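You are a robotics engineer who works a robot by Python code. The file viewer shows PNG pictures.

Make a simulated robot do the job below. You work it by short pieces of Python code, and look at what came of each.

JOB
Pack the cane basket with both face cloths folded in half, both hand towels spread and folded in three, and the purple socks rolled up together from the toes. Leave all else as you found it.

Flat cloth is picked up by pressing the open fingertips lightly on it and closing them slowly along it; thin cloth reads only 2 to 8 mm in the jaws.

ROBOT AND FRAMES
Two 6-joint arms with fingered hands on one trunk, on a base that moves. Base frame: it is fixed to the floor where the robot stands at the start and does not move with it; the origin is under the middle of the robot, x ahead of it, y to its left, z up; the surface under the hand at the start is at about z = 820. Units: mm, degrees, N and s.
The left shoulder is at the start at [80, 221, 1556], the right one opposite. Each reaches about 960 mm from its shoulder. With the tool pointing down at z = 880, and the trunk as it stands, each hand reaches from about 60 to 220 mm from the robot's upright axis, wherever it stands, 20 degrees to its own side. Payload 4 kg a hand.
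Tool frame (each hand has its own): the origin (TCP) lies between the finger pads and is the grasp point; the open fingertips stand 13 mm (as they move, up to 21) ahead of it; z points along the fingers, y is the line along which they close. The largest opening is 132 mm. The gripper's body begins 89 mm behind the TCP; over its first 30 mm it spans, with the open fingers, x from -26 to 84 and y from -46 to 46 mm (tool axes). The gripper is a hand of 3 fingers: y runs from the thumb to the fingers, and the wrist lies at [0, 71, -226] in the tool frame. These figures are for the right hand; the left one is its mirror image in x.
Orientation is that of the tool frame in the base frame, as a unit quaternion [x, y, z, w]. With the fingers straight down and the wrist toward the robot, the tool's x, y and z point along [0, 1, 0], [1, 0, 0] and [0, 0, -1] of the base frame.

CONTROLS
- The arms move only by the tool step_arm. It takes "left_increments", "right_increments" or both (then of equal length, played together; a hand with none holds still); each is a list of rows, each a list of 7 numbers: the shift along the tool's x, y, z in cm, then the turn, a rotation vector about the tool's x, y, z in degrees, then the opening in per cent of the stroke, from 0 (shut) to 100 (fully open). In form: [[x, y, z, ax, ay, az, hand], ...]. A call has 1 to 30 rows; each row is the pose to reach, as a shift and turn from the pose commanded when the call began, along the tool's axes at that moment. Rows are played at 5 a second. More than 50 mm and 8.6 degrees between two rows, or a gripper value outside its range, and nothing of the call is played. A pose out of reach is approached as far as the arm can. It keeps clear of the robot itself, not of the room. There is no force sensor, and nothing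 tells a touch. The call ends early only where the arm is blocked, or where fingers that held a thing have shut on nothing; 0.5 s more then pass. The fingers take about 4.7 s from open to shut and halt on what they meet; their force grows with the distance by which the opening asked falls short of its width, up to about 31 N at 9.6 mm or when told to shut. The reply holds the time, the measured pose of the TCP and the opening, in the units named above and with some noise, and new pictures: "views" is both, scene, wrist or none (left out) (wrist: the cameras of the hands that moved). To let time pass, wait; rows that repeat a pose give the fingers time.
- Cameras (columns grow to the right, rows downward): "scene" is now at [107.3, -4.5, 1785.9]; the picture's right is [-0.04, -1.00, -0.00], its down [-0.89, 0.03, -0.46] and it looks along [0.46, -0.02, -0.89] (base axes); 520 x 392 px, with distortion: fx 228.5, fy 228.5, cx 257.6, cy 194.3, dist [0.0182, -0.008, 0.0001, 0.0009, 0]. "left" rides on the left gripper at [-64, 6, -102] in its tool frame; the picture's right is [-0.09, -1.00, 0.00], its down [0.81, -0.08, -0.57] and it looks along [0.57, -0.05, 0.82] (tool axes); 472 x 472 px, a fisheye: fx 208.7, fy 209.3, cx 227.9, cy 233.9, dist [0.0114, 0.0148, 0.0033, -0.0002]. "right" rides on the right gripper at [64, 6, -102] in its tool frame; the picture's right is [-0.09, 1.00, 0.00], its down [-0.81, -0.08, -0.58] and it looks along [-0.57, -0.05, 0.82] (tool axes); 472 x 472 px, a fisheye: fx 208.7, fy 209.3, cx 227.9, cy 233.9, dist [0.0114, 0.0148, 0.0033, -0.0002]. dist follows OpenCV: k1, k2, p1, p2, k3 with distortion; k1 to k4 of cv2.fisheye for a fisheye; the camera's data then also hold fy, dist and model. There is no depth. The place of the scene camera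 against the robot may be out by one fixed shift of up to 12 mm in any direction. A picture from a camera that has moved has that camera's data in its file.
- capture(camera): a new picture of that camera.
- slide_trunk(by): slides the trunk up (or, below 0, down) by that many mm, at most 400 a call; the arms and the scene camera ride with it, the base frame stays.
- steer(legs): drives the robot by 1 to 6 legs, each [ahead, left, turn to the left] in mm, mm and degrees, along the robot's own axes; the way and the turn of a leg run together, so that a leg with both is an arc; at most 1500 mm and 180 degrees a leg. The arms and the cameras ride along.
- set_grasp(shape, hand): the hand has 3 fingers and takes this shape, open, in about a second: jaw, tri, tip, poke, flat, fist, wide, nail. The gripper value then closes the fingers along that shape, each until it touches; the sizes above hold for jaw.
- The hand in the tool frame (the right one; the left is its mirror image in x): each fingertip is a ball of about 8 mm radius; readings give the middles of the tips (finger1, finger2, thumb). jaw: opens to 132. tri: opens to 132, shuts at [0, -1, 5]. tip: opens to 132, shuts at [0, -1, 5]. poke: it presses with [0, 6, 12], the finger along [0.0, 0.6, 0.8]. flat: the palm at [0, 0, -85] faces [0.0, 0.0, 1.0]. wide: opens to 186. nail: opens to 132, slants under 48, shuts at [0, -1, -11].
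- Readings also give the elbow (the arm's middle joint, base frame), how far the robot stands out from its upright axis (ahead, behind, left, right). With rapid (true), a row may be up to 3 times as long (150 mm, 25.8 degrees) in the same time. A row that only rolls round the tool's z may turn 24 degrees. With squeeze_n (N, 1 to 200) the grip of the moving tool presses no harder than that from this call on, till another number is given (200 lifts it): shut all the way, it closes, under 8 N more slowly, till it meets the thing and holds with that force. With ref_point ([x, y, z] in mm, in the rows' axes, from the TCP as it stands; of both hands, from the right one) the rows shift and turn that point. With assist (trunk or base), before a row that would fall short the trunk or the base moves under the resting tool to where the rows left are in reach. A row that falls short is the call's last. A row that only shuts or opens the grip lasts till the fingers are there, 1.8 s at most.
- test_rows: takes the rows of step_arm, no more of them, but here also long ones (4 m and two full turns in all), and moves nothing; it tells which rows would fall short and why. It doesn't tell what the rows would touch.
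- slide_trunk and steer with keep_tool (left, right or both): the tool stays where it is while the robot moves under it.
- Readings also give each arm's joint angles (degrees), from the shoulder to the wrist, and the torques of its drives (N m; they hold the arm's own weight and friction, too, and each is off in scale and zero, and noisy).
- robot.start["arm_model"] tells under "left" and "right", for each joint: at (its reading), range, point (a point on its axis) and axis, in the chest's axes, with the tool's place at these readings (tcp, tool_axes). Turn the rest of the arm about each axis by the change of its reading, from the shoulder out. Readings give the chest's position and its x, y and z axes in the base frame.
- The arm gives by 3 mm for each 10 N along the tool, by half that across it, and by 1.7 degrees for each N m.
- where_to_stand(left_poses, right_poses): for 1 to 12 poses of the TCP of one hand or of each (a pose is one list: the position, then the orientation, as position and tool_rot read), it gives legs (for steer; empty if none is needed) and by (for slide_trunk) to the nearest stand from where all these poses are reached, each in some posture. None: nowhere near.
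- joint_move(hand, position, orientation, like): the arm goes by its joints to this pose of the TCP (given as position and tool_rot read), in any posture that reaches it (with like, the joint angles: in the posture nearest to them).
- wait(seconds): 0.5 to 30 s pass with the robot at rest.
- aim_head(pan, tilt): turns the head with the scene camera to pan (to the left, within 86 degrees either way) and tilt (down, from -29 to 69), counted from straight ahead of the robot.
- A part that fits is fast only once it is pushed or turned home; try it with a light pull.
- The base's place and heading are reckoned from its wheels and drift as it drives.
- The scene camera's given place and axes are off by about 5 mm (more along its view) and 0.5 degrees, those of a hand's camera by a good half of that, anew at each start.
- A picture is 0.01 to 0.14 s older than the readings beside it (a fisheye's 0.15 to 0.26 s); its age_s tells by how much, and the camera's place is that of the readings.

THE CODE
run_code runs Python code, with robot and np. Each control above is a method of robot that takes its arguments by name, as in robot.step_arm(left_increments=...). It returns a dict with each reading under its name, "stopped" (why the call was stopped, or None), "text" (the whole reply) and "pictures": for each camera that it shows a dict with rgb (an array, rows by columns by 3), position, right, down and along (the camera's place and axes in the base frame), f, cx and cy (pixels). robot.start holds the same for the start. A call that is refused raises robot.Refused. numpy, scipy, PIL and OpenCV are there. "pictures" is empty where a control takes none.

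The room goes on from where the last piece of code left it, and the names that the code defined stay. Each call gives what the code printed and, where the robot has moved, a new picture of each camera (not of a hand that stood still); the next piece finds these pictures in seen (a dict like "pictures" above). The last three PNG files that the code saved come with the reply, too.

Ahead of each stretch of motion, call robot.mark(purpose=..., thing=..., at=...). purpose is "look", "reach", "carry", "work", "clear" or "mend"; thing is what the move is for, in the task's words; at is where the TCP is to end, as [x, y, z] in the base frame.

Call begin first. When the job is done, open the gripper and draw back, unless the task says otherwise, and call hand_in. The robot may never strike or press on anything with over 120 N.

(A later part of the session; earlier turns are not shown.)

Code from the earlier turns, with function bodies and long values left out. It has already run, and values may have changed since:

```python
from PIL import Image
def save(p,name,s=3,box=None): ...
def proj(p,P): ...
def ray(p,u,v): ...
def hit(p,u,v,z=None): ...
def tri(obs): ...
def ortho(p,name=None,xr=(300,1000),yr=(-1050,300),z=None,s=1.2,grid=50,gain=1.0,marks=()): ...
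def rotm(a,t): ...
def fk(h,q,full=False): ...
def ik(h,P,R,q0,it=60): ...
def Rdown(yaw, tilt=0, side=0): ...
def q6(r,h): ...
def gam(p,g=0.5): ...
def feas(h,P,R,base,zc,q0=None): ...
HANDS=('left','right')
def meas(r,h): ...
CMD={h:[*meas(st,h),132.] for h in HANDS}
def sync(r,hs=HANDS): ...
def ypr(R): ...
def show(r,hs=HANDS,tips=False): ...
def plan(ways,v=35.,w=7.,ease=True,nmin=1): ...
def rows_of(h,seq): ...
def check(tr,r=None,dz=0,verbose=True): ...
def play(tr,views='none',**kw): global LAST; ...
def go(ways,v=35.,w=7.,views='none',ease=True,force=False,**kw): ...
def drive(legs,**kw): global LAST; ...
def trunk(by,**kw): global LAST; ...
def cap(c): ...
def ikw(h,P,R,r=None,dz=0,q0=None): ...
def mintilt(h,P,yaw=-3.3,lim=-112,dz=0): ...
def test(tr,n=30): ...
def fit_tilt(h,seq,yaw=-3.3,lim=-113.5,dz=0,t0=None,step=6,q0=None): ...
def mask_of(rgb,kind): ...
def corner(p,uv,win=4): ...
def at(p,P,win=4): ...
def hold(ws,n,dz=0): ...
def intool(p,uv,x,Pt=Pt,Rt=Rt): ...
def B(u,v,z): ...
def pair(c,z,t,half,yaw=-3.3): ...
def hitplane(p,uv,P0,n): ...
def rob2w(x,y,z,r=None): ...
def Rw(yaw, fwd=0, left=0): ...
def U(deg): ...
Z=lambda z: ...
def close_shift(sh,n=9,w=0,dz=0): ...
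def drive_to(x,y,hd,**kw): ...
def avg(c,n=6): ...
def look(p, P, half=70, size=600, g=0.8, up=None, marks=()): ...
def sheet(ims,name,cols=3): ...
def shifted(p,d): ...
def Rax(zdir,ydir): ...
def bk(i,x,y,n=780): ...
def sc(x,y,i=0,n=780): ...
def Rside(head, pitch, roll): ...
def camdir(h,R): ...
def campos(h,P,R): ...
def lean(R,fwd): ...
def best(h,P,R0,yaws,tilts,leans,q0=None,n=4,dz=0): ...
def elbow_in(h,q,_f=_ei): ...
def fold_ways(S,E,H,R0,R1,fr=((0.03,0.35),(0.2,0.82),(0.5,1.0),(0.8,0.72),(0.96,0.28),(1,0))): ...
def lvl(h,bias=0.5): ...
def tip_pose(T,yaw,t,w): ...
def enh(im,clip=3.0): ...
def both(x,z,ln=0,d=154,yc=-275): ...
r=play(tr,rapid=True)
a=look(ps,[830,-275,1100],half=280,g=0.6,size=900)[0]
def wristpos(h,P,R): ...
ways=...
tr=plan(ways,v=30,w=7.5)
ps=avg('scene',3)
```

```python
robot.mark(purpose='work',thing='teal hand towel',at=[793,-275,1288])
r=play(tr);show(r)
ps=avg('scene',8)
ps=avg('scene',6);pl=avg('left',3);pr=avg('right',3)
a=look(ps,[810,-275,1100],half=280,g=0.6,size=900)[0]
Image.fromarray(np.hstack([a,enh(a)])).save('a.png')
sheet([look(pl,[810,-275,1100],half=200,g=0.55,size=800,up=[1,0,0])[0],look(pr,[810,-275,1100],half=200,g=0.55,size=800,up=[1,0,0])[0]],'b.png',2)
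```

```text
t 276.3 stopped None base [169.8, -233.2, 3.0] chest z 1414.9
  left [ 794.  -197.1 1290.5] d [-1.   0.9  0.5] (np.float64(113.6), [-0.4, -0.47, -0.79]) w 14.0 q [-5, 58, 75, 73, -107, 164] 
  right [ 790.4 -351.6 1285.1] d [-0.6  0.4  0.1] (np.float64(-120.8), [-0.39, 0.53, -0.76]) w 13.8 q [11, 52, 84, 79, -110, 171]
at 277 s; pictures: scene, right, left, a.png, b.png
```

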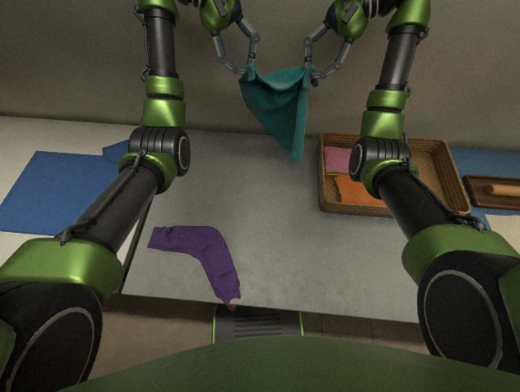

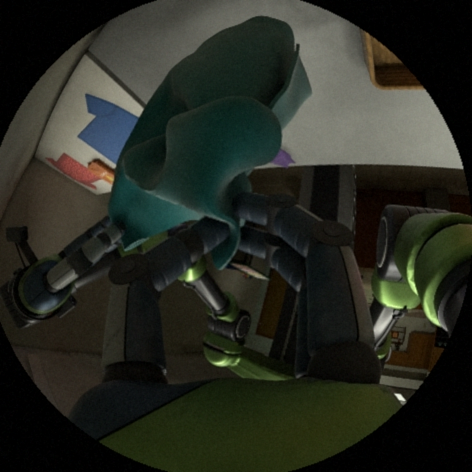

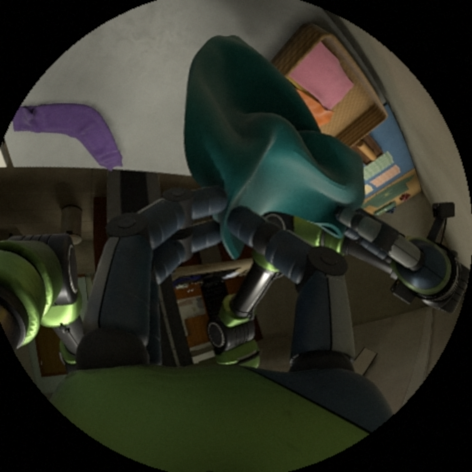

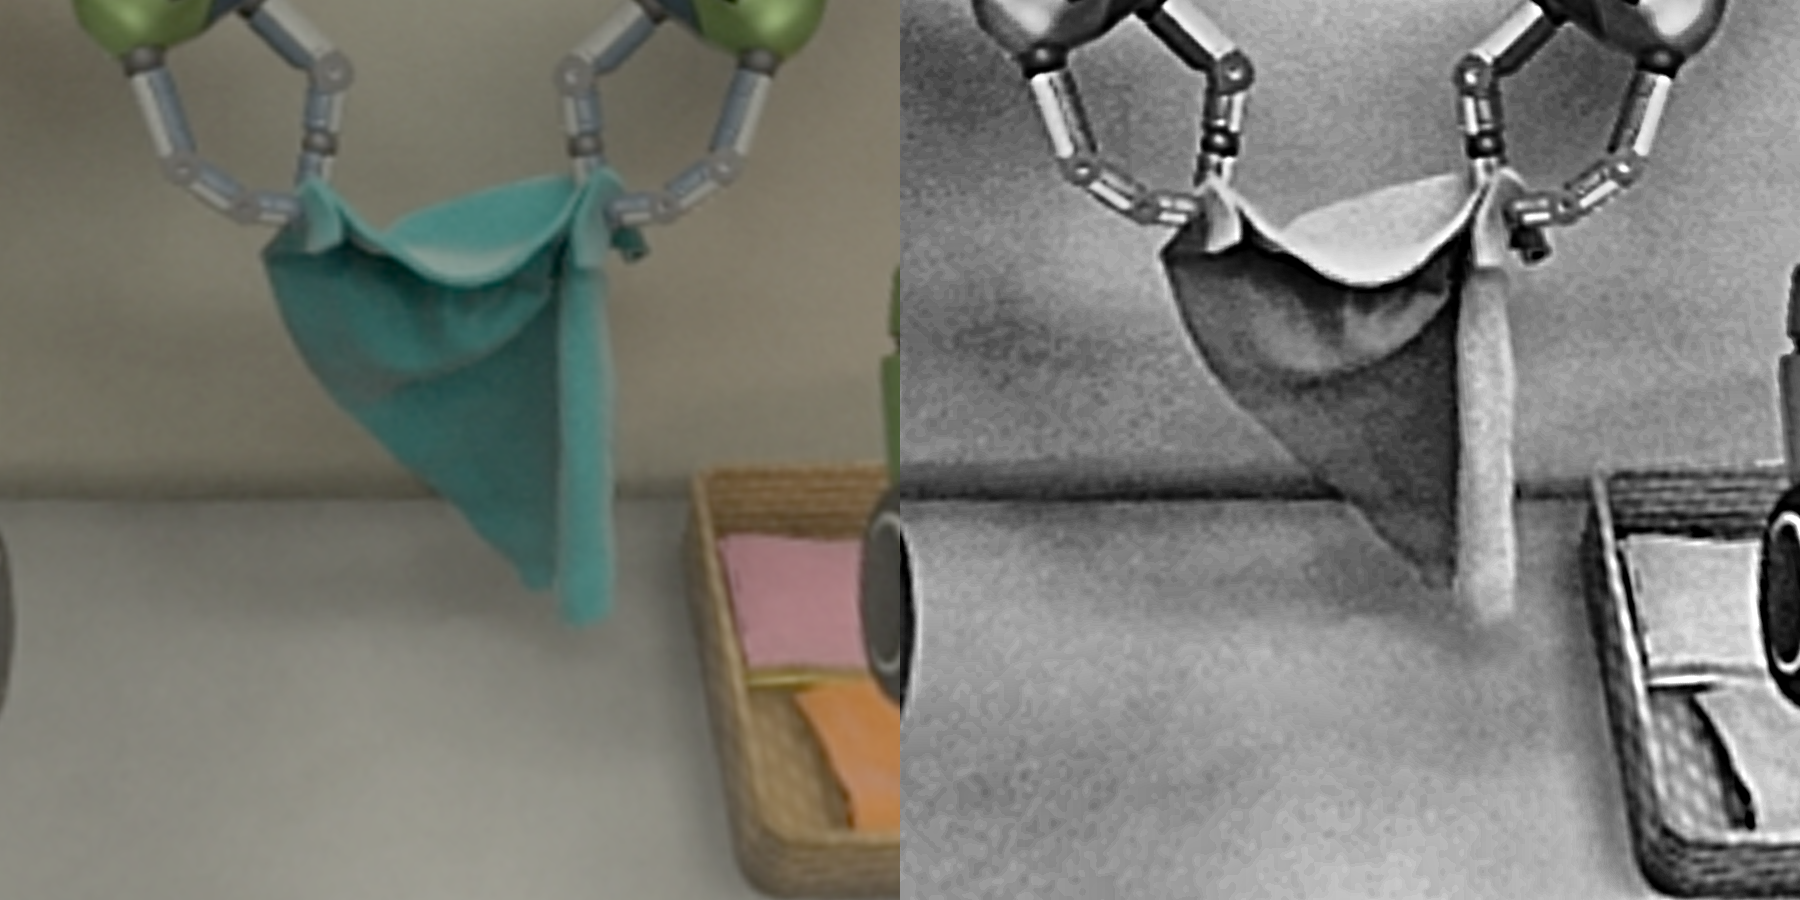

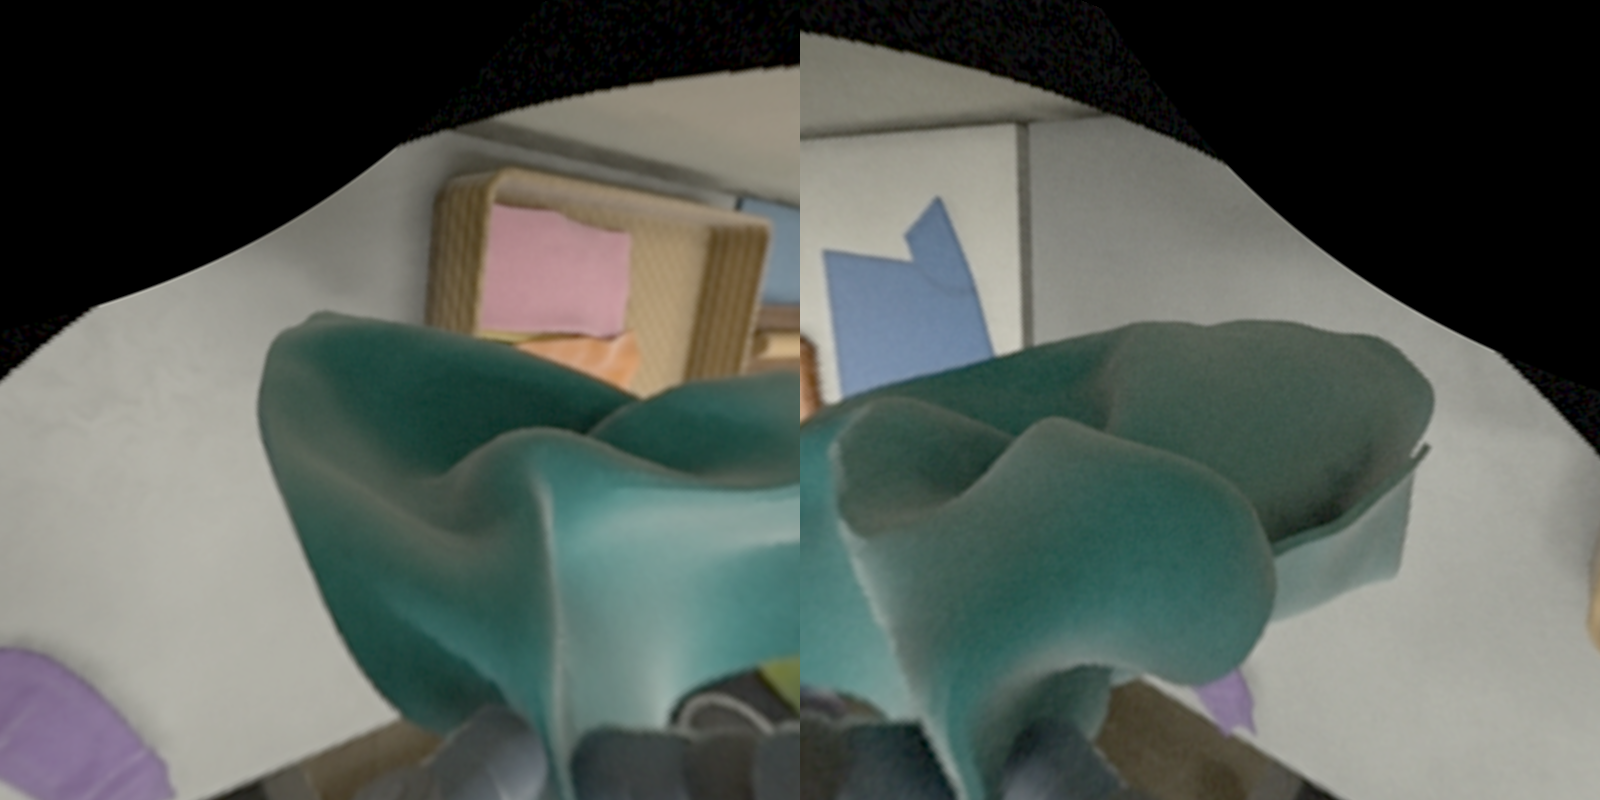

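```python
pl=avg('left',16);pr=avg('right',16)
a,br=look(pr,[810,-330,1000],half=190,g=0.55,size=900,up=[1,0,0])
Image.fromarray(np.hstack([a,enh(a)])).save('a.png')
print(pr['position'],pl['position'])
```

```text
[ 877.4 -425.6 1324. ] [ 886.9 -133.7 1335.4]
at 277 s; pictures: a.png
```

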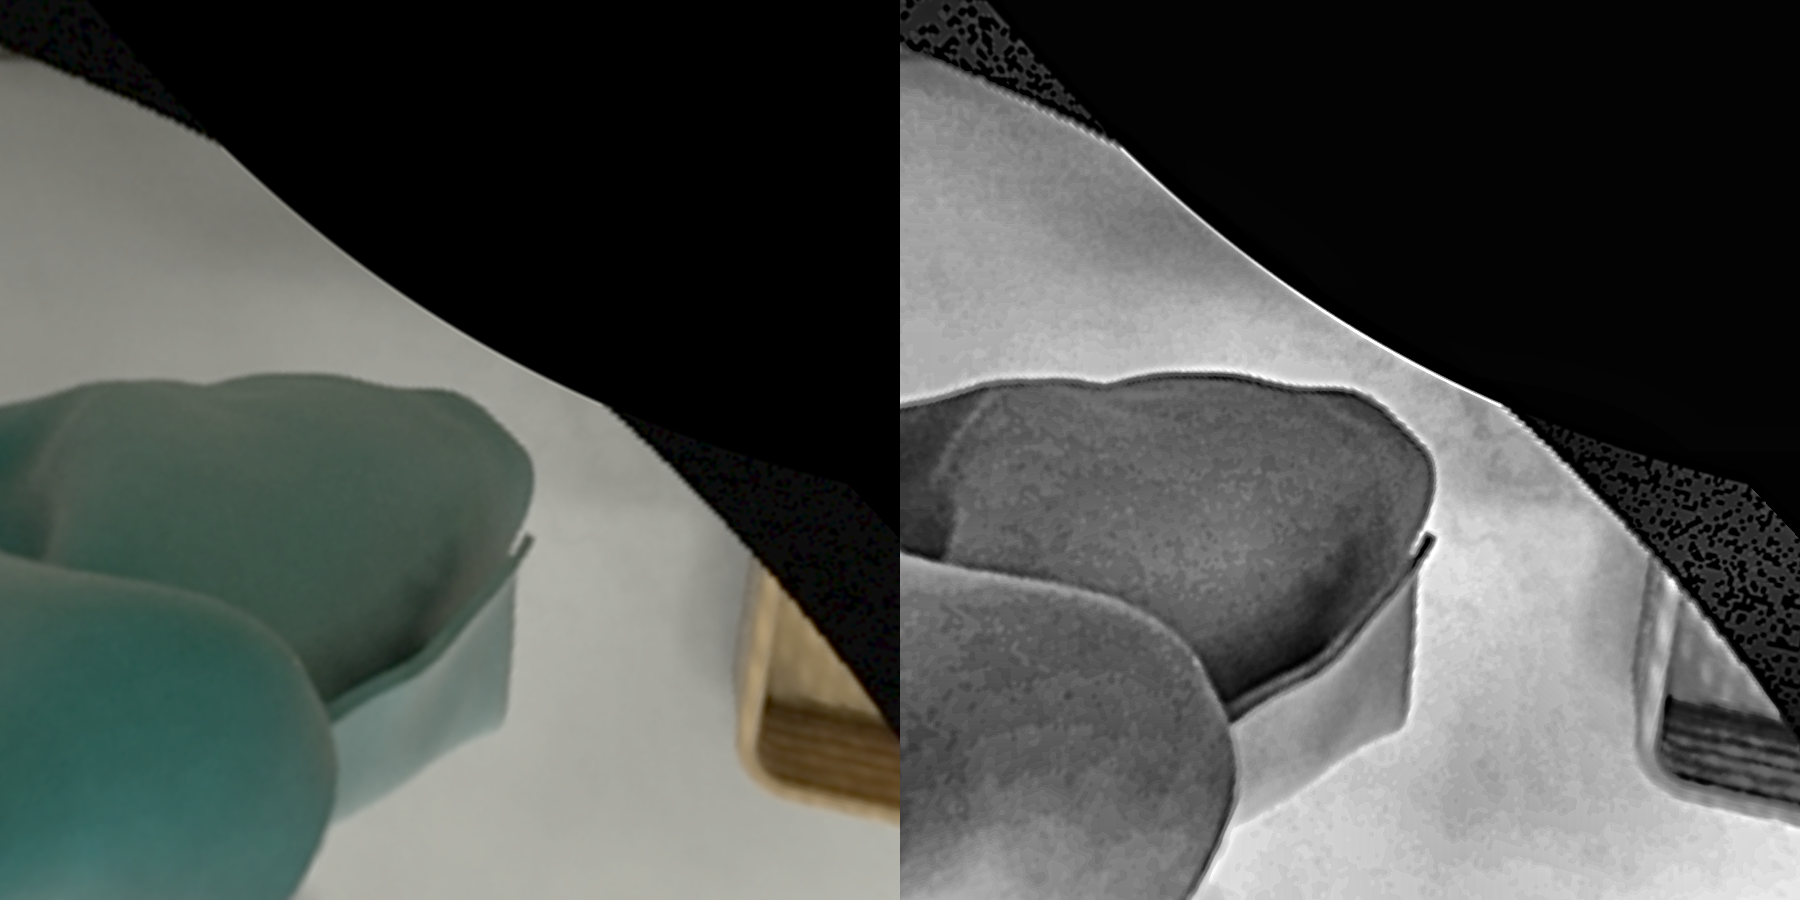

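```python
ways={'left':[([800,-218,1378],lean(Rdown(100,26),-14))],
      'right':[([791,-346,1288],lean(Rdown(-104,36),-30))]}
tr=plan(ways,v=25,w=7.5);print(check(tr))
r=go(ways,v=25);show(r)
ps=avg('scene',8)
ps=avg('scene',6);pl=avg('left',3);pr=avg('right',3)
a=look(ps,[810,-275,1130],half=300,g=0.6,size=800)[0]
Image.fromarray(np.hstack([a,look(pr,[810,-275,1100],half=220,g=0.55,size=800,up=[1,0,0])[0]])).save('a.png')
```

```text
left rows 6 maxerr 0 at 1 qmin [-8, 59, 74, 68, -107, 160] qmax [-5, 65, 81, 72, -107, 163] maxdq 2.0
right rows 6 maxerr 0 at 3 qmin [11, 50, 83, 79, -110, 167] qmax [11, 52, 88, 79, -106, 169] maxdq 1.0
True
t 279.4 stopped None base [169.8, -233.2, 3.0] chest z 1414.9
  left [ 798.9 -217.2 1377.7] d [-1.1  0.8 -0.3] (np.float64(106.2), [-0.15, -0.43, -0.89]) w 14.0 q [-8, 64, 83, 69, -107, 161] 
  right [ 790.2 -345.3 1288.2] d [-0.8  0.7  0.2] (np.float64(-120.5), [-0.29, 0.57, -0.77]) w 13.8 q [11, 50, 90, 80, -106, 168]
at 282 s; pictures: scene, right, left, a.png
```

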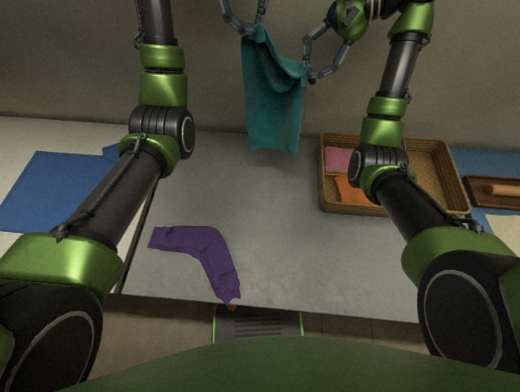

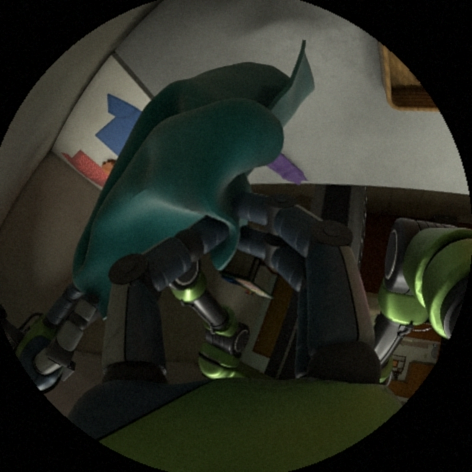

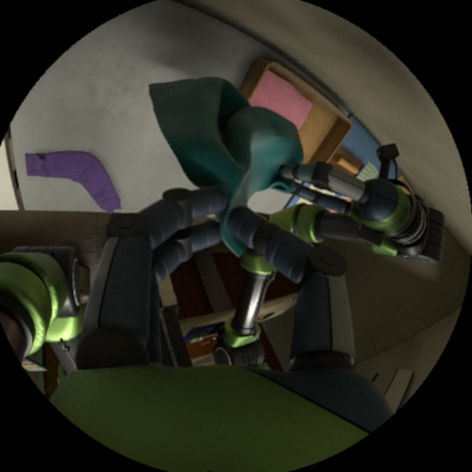

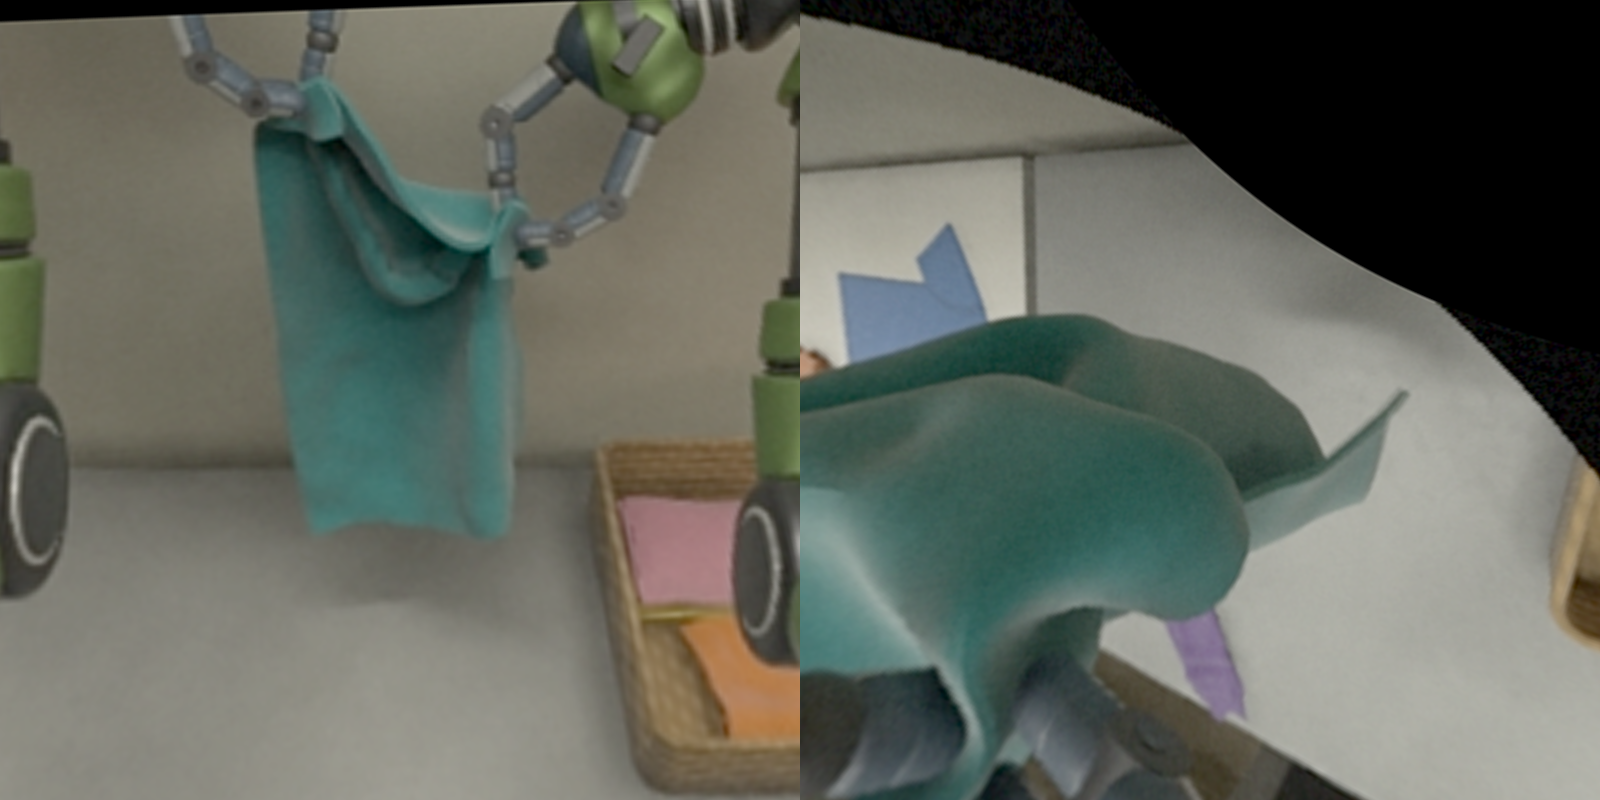

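```python
pl=avg('left',16);pr=avg('right',16);ps=avg('scene',16)
a,bl=look(pl,[815,-320,1260],half=100,g=0.55,size=800,up=[0,0,1])
b,br=look(pr,[815,-335,1260],half=90,g=0.55,size=800,up=[0,0,1])
c,bs=look(ps,[800,-300,1260],half=130,g=0.6,size=800)
Image.fromarray(np.hstack([a,enh(a)])).save('a.png');Image.fromarray(np.hstack([b,enh(b)])).save('b.png');Image.fromarray(np.hstack([c,enh(c)])).save('c.png')
```

```text
at 282 s; pictures: a.png, b.png, c.png
```

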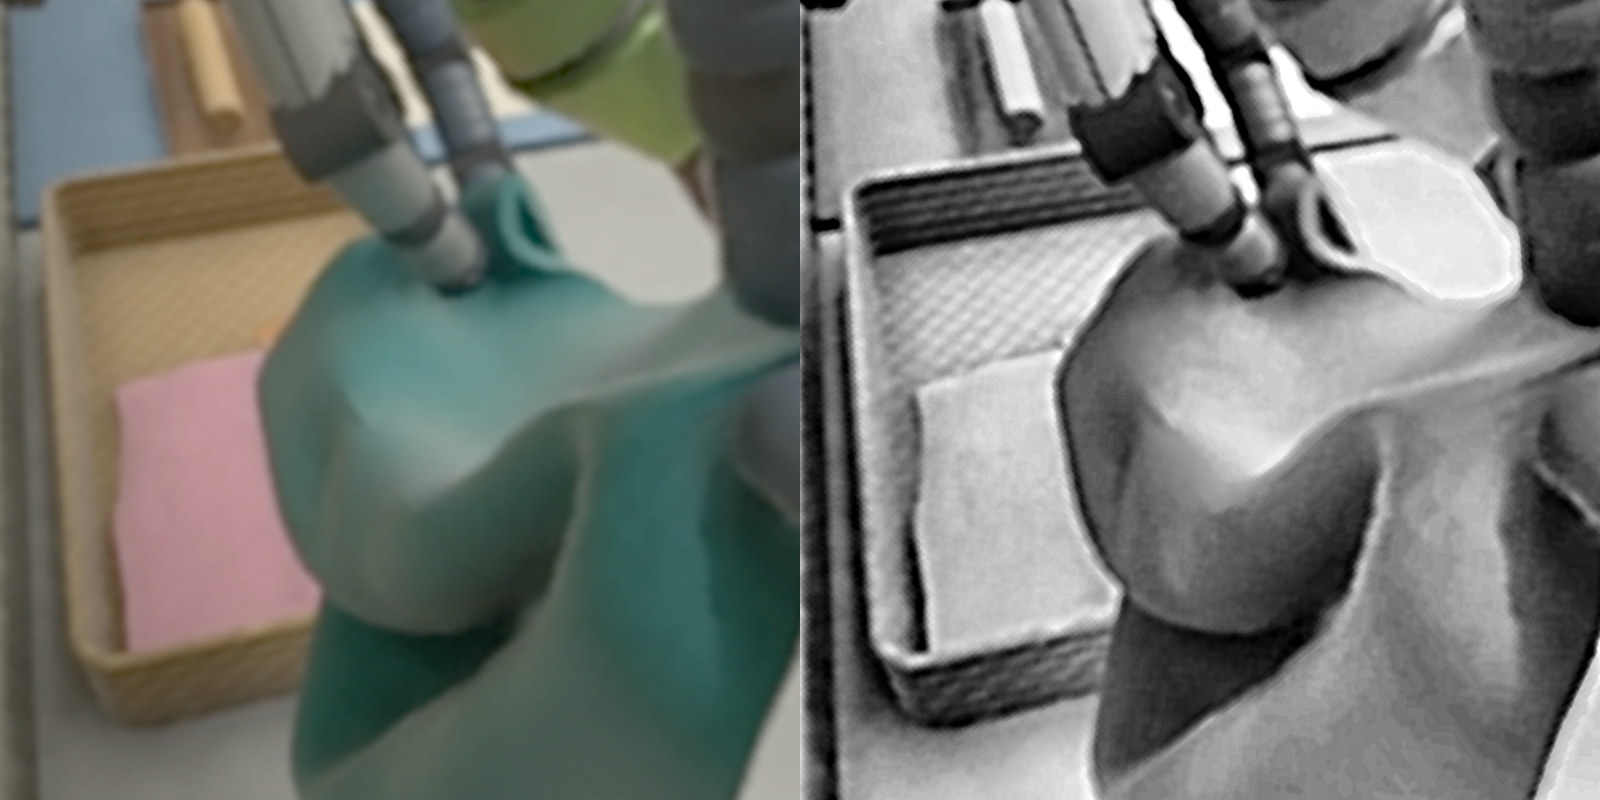

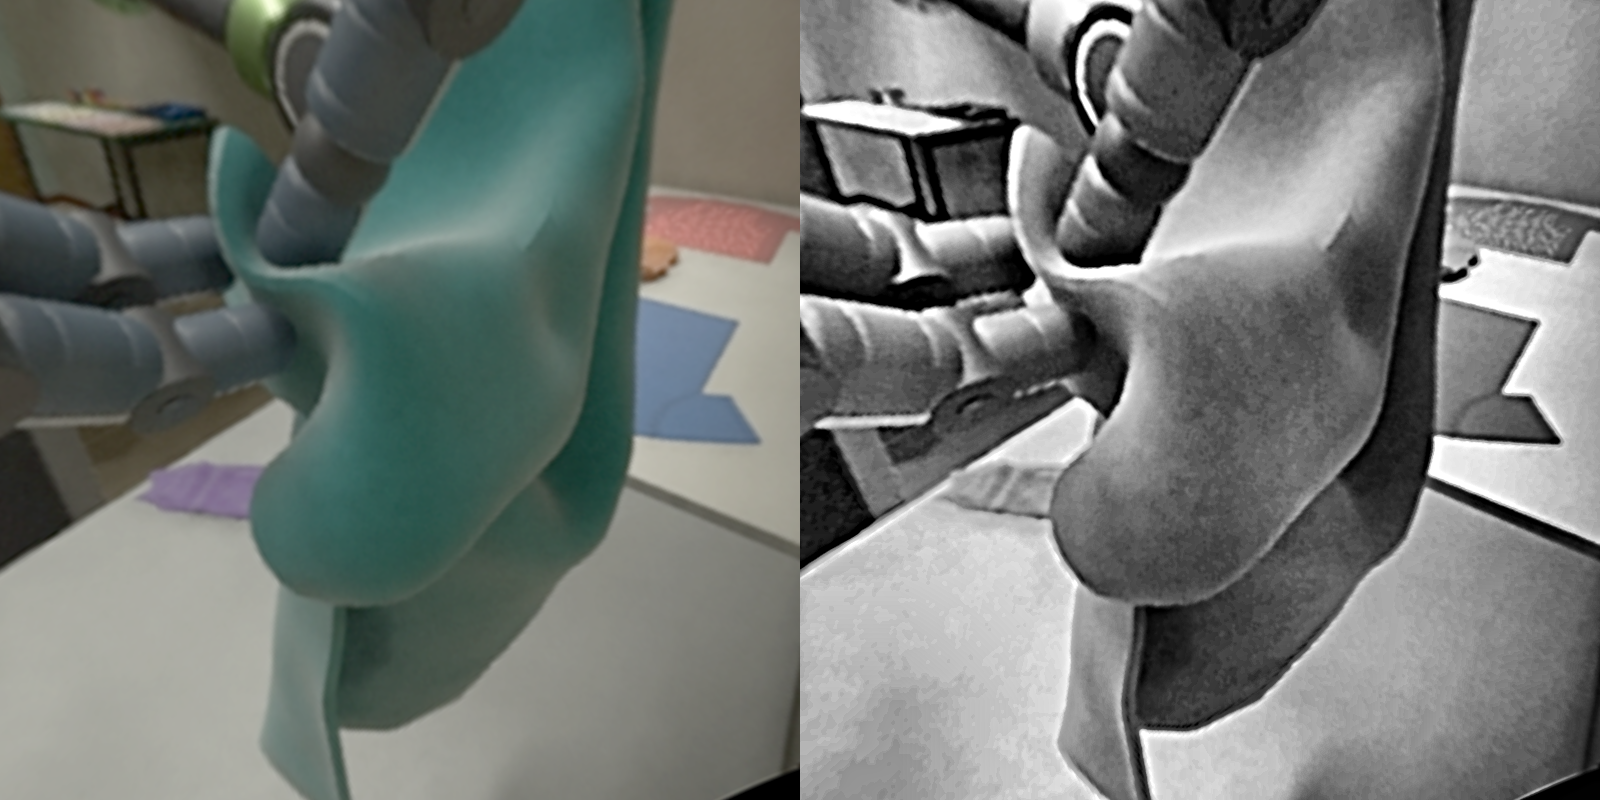

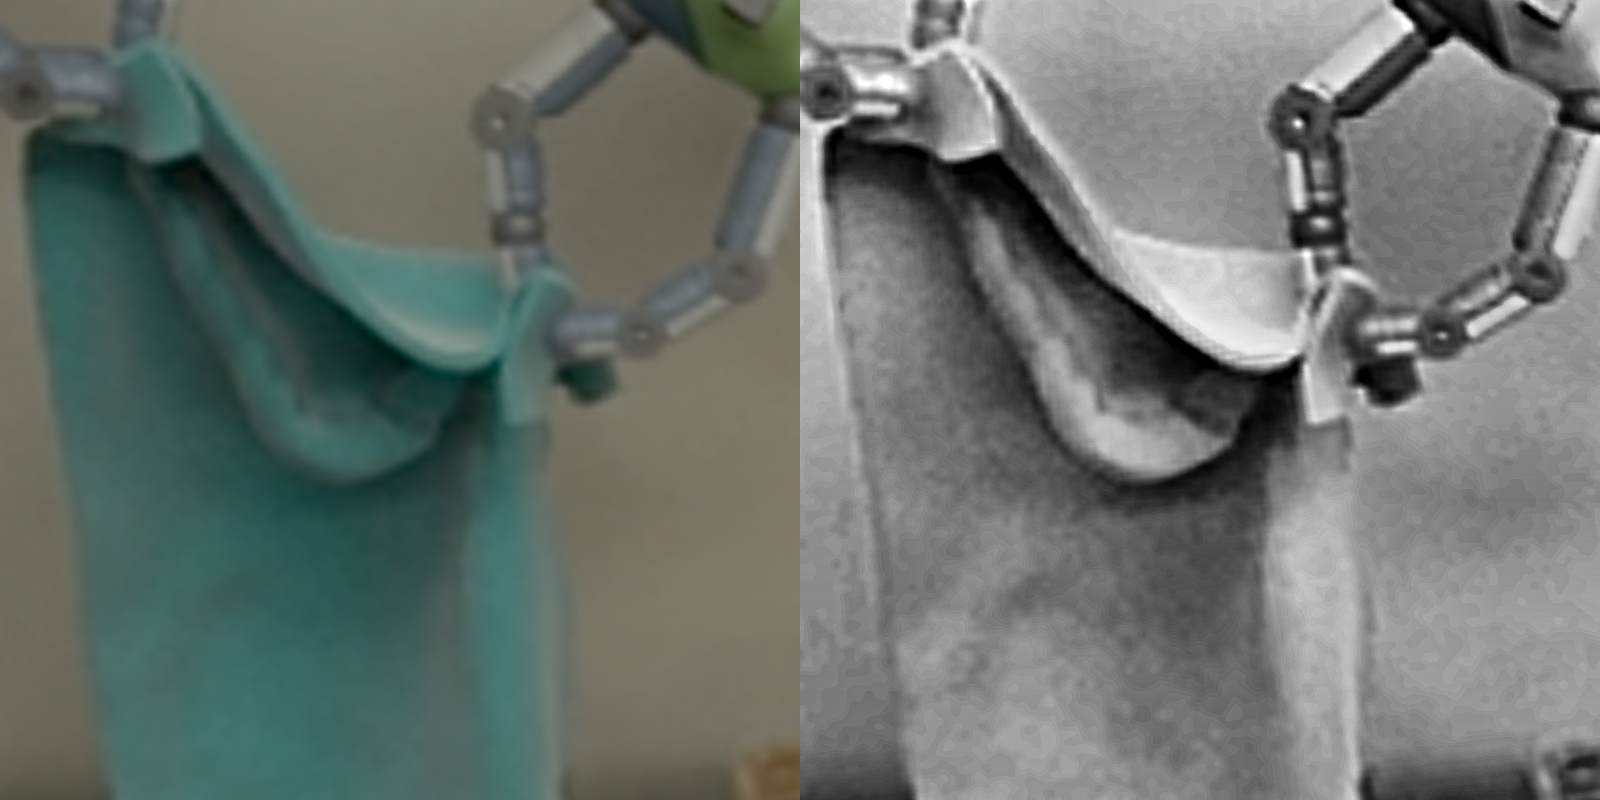

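```python
robot.mark(purpose='mend',thing='teal hand towel',at=[790,-420,1235])
P0,R0,_=CMD['right']
ways={'right':[(P0+[0,-3,2],R0,26),(P0+[0,-30,5],lean(Rdown(-100,42),-34),50),([785,-425,1245],lean(Rdown(-92,55),-45),64)]}
tr=plan(ways,v=[10,14,22]);check(tr)
r=play(tr);show(r)
ps=avg('scene',12)
ps=avg('scene',6);pl=avg('left',3);pr=avg('right',3)
a,bs=look(ps,[810,-255,1150],half=300,g=0.6,size=800)
b,br=look(pr,[810,-255,1180],half=200,g=0.55,size=800)
Image.fromarray(np.hstack([a,b])).save('a.png')
```

```text
right rows 14 maxerr 0 at 13 qmin [11, 44, 75, 79, -106, 165] qmax [22, 50, 88, 99, -101, 167] maxdq 4.0
t 286.0 stopped None base [169.8, -233.2, 3.0] chest z 1414.9
  left [ 799.4 -217.5 1377.7] d [-0.6  0.5 -0.3] (np.float64(106.2), [-0.15, -0.43, -0.89]) w 14.0 q [-8, 64, 83, 69, -107, 161] 
  right [ 784.6 -425.2 1245.1] d [-0.4 -0.2  0.1] (np.float64(-135.8), [-0.38, 0.82, -0.43]) w 64.1 q [22, 43, 77, 99, -102, 166]
at 289 s; pictures: scene, right, a.png
```

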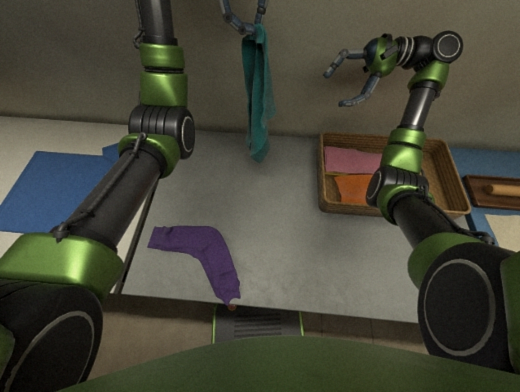

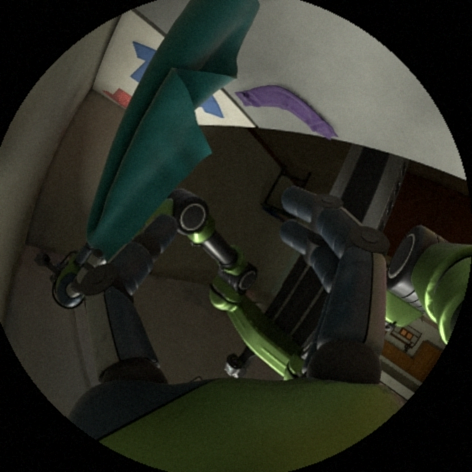

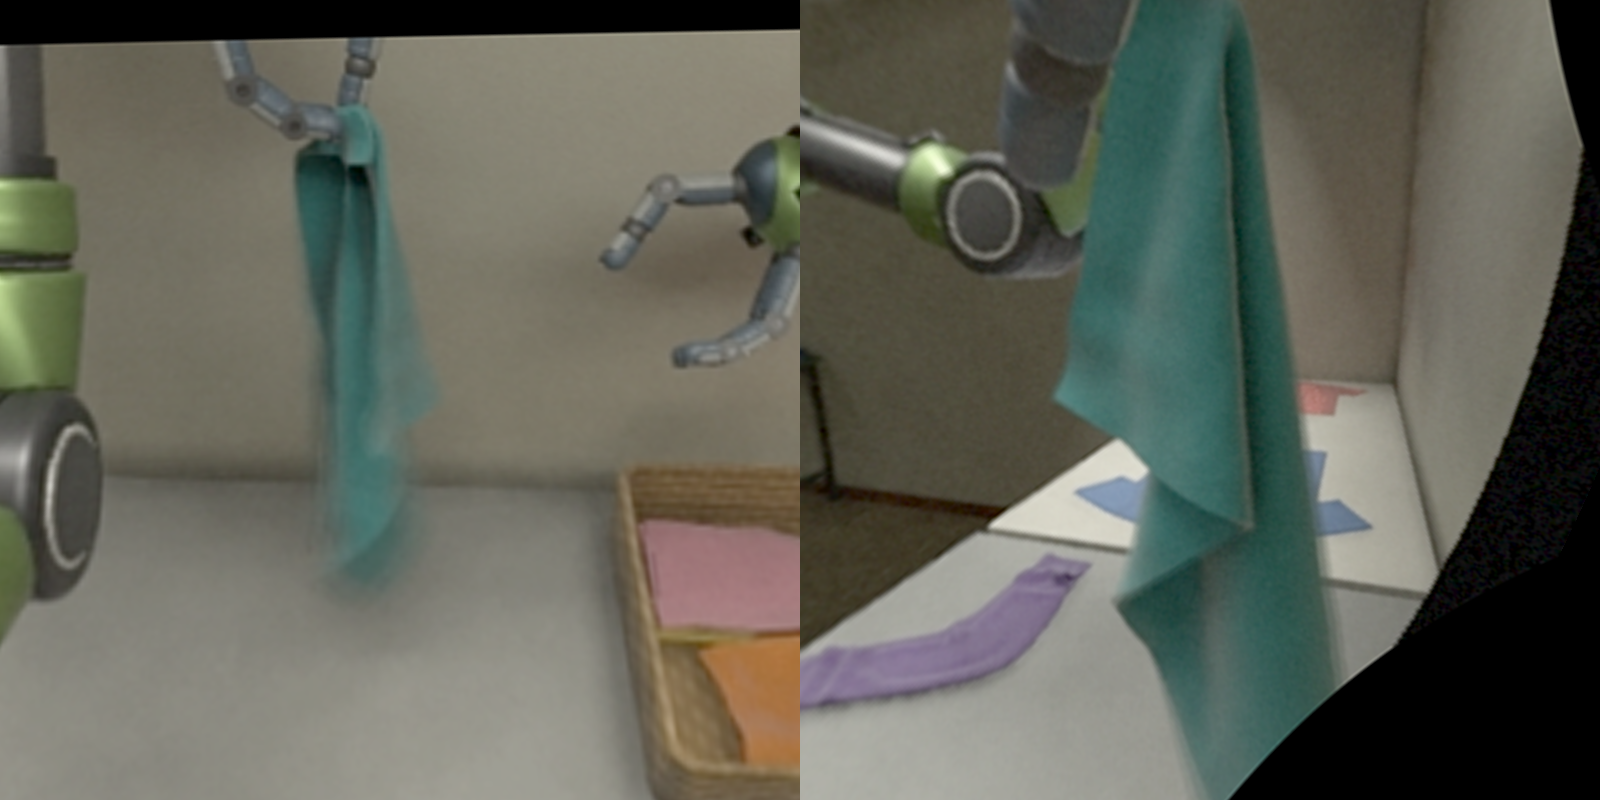

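```python
import time
time.sleep(3.0)
ps=avg('scene',3);pl=avg('left',2);pr=avg('right',2)
a,bs=look(ps,[790,-255,1200],half=160,g=0.6,size=600)
b,br=look(pr,[790,-255,1200],half=130,g=0.55,size=600)
c,bl=look(pl,[790,-255,1200],half=110,g=0.55,size=600,up=[1,0,0])
Image.fromarray(np.hstack([a,b,c])).save('a.png')
```

```text
at 294 s; pictures: a.png
```

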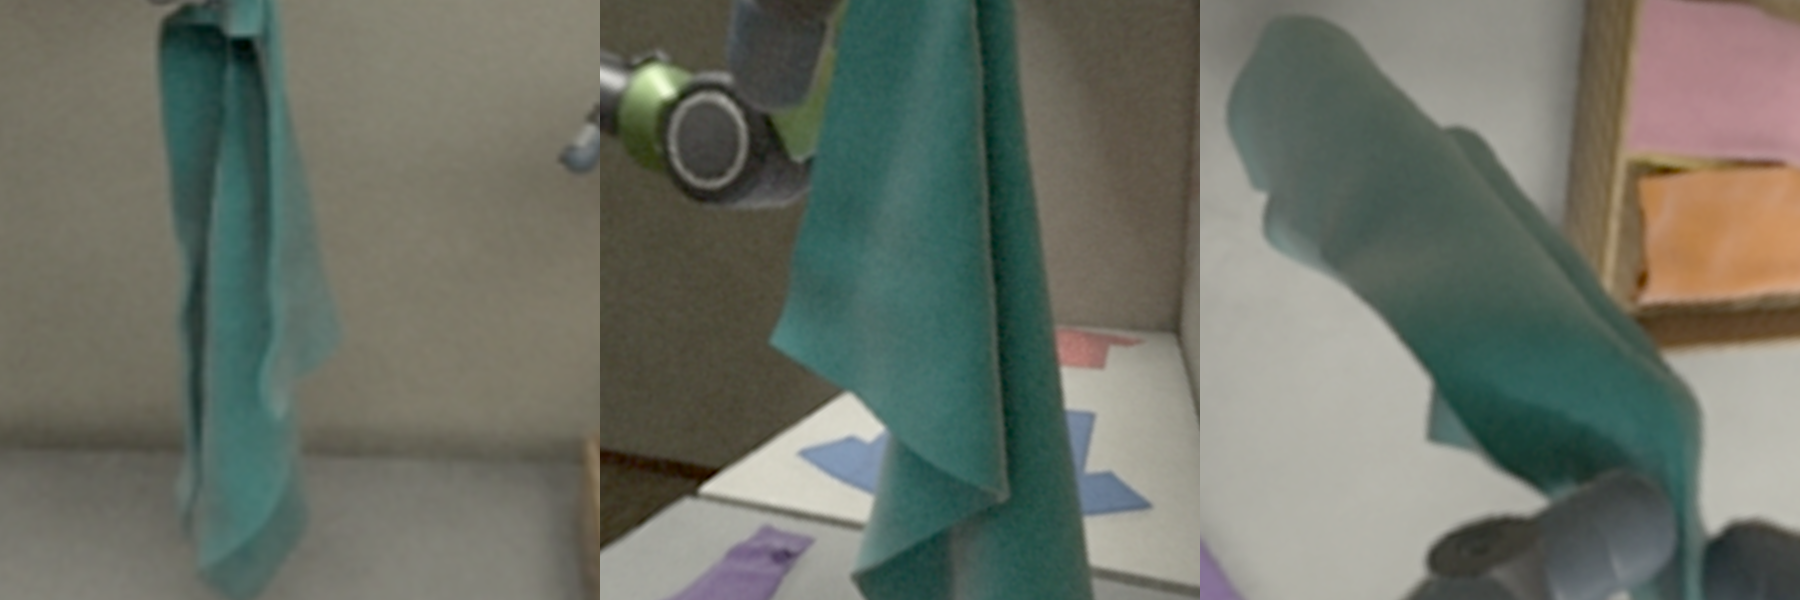

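```python
time.sleep(3.0)
ps=avg('scene',3);pr=avg('right',2)
a,bs=look(ps,[780,-245,1190],half=110,g=0.6,size=800)
b,br=look(pr,[780,-245,1190],half=110,g=0.55,size=800)
Image.fromarray(np.hstack([a,b])).save('a.png')
Image.fromarray(np.hstack([enh(a),enh(b)])).save('b.png')
```

```text
at 295 s; pictures: a.png, b.png
```

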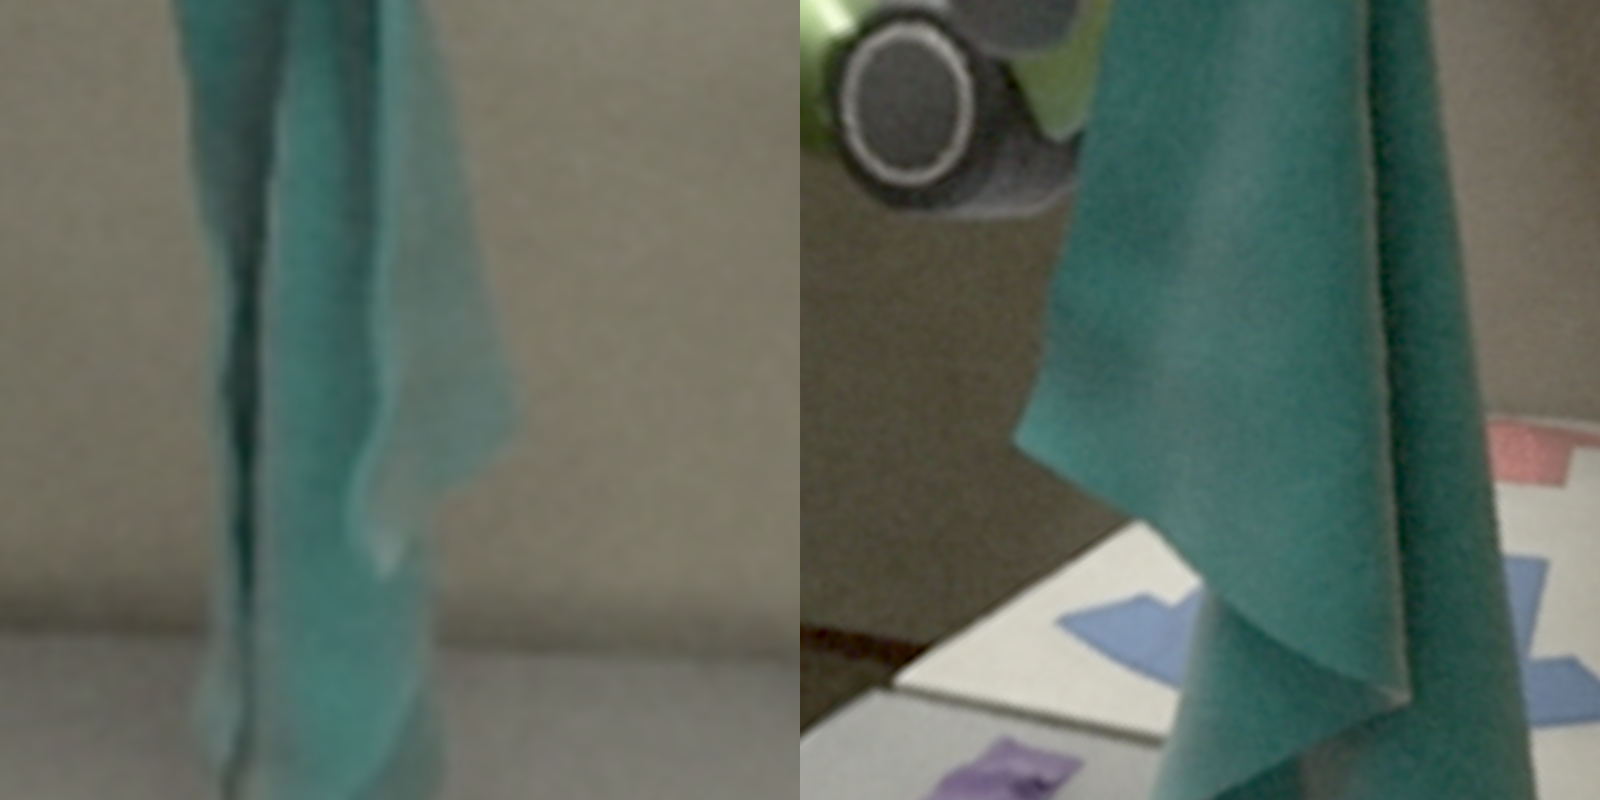

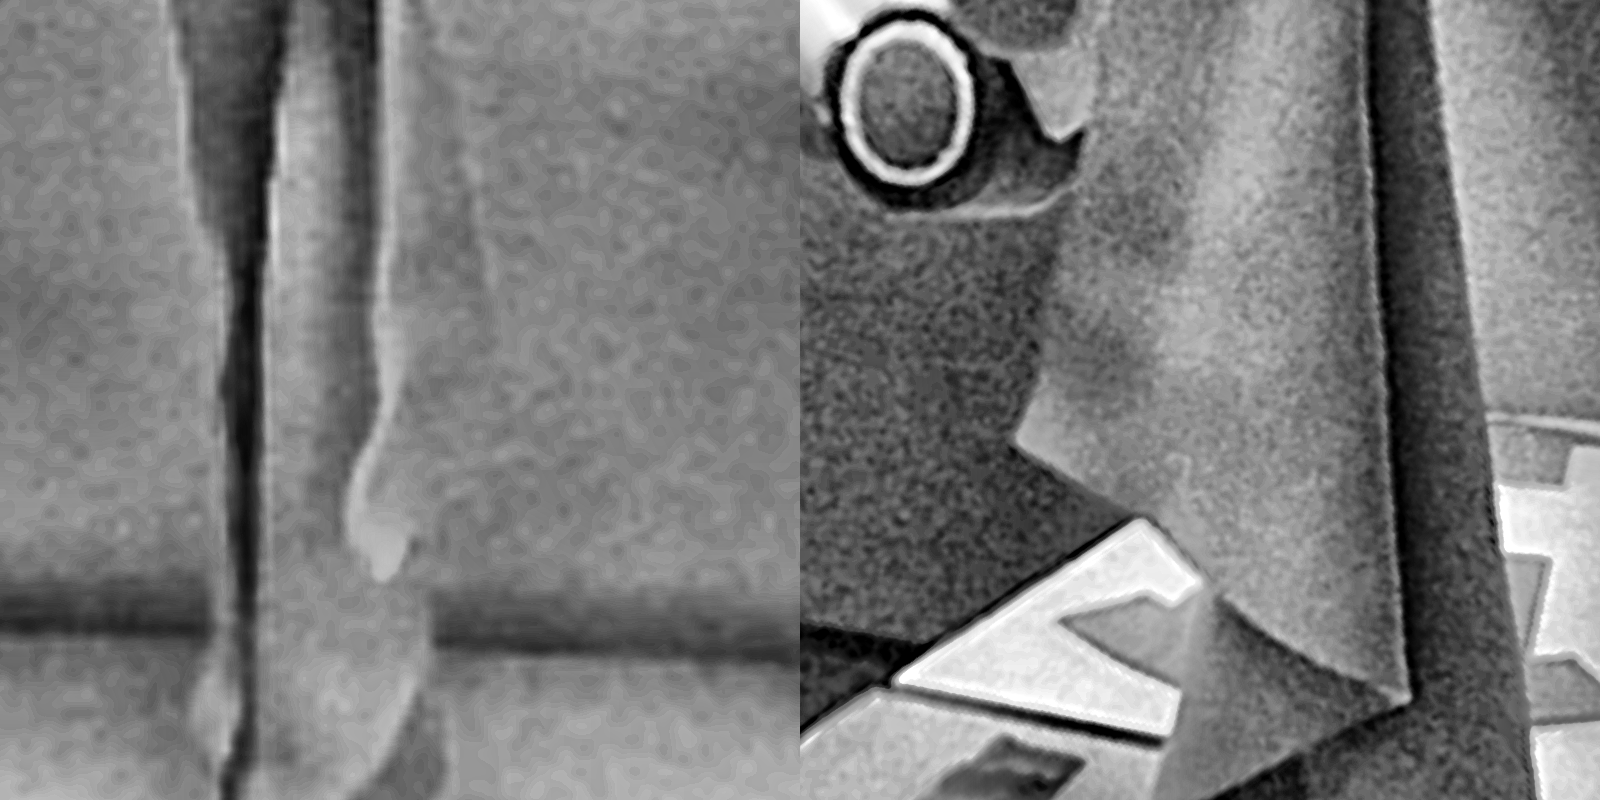

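```python
A1,e=tri([bs(385,578),br(215,440)]);print(A1.round(1),e)
print(tri([bs(520,425),br(608,700)]))
print(tri([bs(350,505),br(243,365)]))
for pitch in (20,30,40):
    for yw in (-90,-80,-70,-100):
        R=rotm([0,0,1],np.radians(yw+90))@lean(Rdown(-90,0),90-pitch)
        print(pitch,yw,[ (np.round(q).astype(int).tolist(),round(e)) for q,e in (ikw('right',A1+[25,0,8],R),ikw('right',A1+[-50,0,45],R))])
for x,z in ((800,1300),(740,1160),(660,1070),(570,950),(480,850)):
    print(x,z,[(t,ikw('right',np.array([x,-380,z]),Rdown(0,t),q0=[0,20,90,0,-90,0])[0].round().astype(int).tolist(),round(ikw('right',np.array([x,-380,z]),Rdown(0,t),q0=[0,20,90,0,-90,0])[1])) for t in (-30,-45,-60)])
```

```text
[ 723.1 -241.1 1175.5] [2.5, 2.5]
(array([ 841.43845201, -282.93247171, 1126.41251503]), [2.7, 2.7])
(array([ 728.4317156 , -232.10049839, 1197.17036576]), [2.5, 2.5])
20 -90 [([-24, 1, 135, 16, -63, 91], 0), ([-32, -3, 147, 7, -71, 99], 11)]
20 -80 [([-16, 1, 135, 34, -68, 80], 0), ([-22, -4, 147, 27, -74, 88], 18)]
20 -70 [([-10, 3, 133, 49, -75, 70], 0), ([-13, -2, 147, 44, -80, 79], 5)]
20 -100 [([-30, 3, 133, -2, -61, 104], 0), ([-40, -1, 146, -11, -71, 110], 0)]
30 -90 [([-22, 7, 135, 18, -77, 99], 0), ([-29, 5, 147, 11, -86, 105], 11)]
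30 -80 [([-16, 8, 135, 33, -81, 90], 0), ([-21, 5, 147, 27, -89, 98], 14)]
30 -70 [([-10, 9, 133, 46, -87, 82], 0), ([-14, 6, 147, 43, -93, 91], 1)]
30 -100 [([-28, 8, 134, 3, -75, 109], 0), ([-37, 7, 146, -5, -85, 113], 0)]
40 -90 [([-21, 14, 133, 21, -89, 106], 0), ([-27, 13, 146, 16, -100, 112], 0)]
40 -80 [([-15, 15, 133, 33, -93, 98], 0), ([-20, 13, 146, 30, -102, 107], 0)]
40 -70 [([-10, 16, 131, 45, -97, 91], 0), ([-14, 14, 145, 44, -105, 101], 0)]
40 -100 [([-26, 15, 132, 7, -87, 114], 0), ([-33, 14, 145, 1, -98, 118], 0)]
800 1300 [(-30, [6, 65, 104, 64, -115, 61], 339), (-45, [-18, 53, 129, -48, -115, -27], 331), (-60, [-9, 41, 137, -11, -115, 2], 228)]
740 1160 [(-30, [6, 39, 130, 52, -115, 49], 341), (-45, [-8, 24, 140, -3, -115, 9], 237), (-60, [-10, 13, 138, -6, -115, 8], 89)]
660 1070 [(-30, [-6, 14, 147, 9, -115, 18], 299), (-45, [-11, 2, 141, -2, -115, 12], 128), (-60, [-13, -10, 143, -6, -114, 13], 0)]
570 950 [(-30, [-12, -13, 135, 3, -115, 17], 89), (-45, [-16, -24, 137, -2, -109, 19], 0), (-60, [-22, -34, 137, -8, -85, 24], 0)]
480 850 [(-30, [-20, -31, 129, 4, -107, 23], 0), (-45, [-29, -40, 129, -3, -85, 33], 0), (-60, [-46, -45, 125, -16, -67, 54], 0)]
at 295 s; pictures: none, as the robot has not moved
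```

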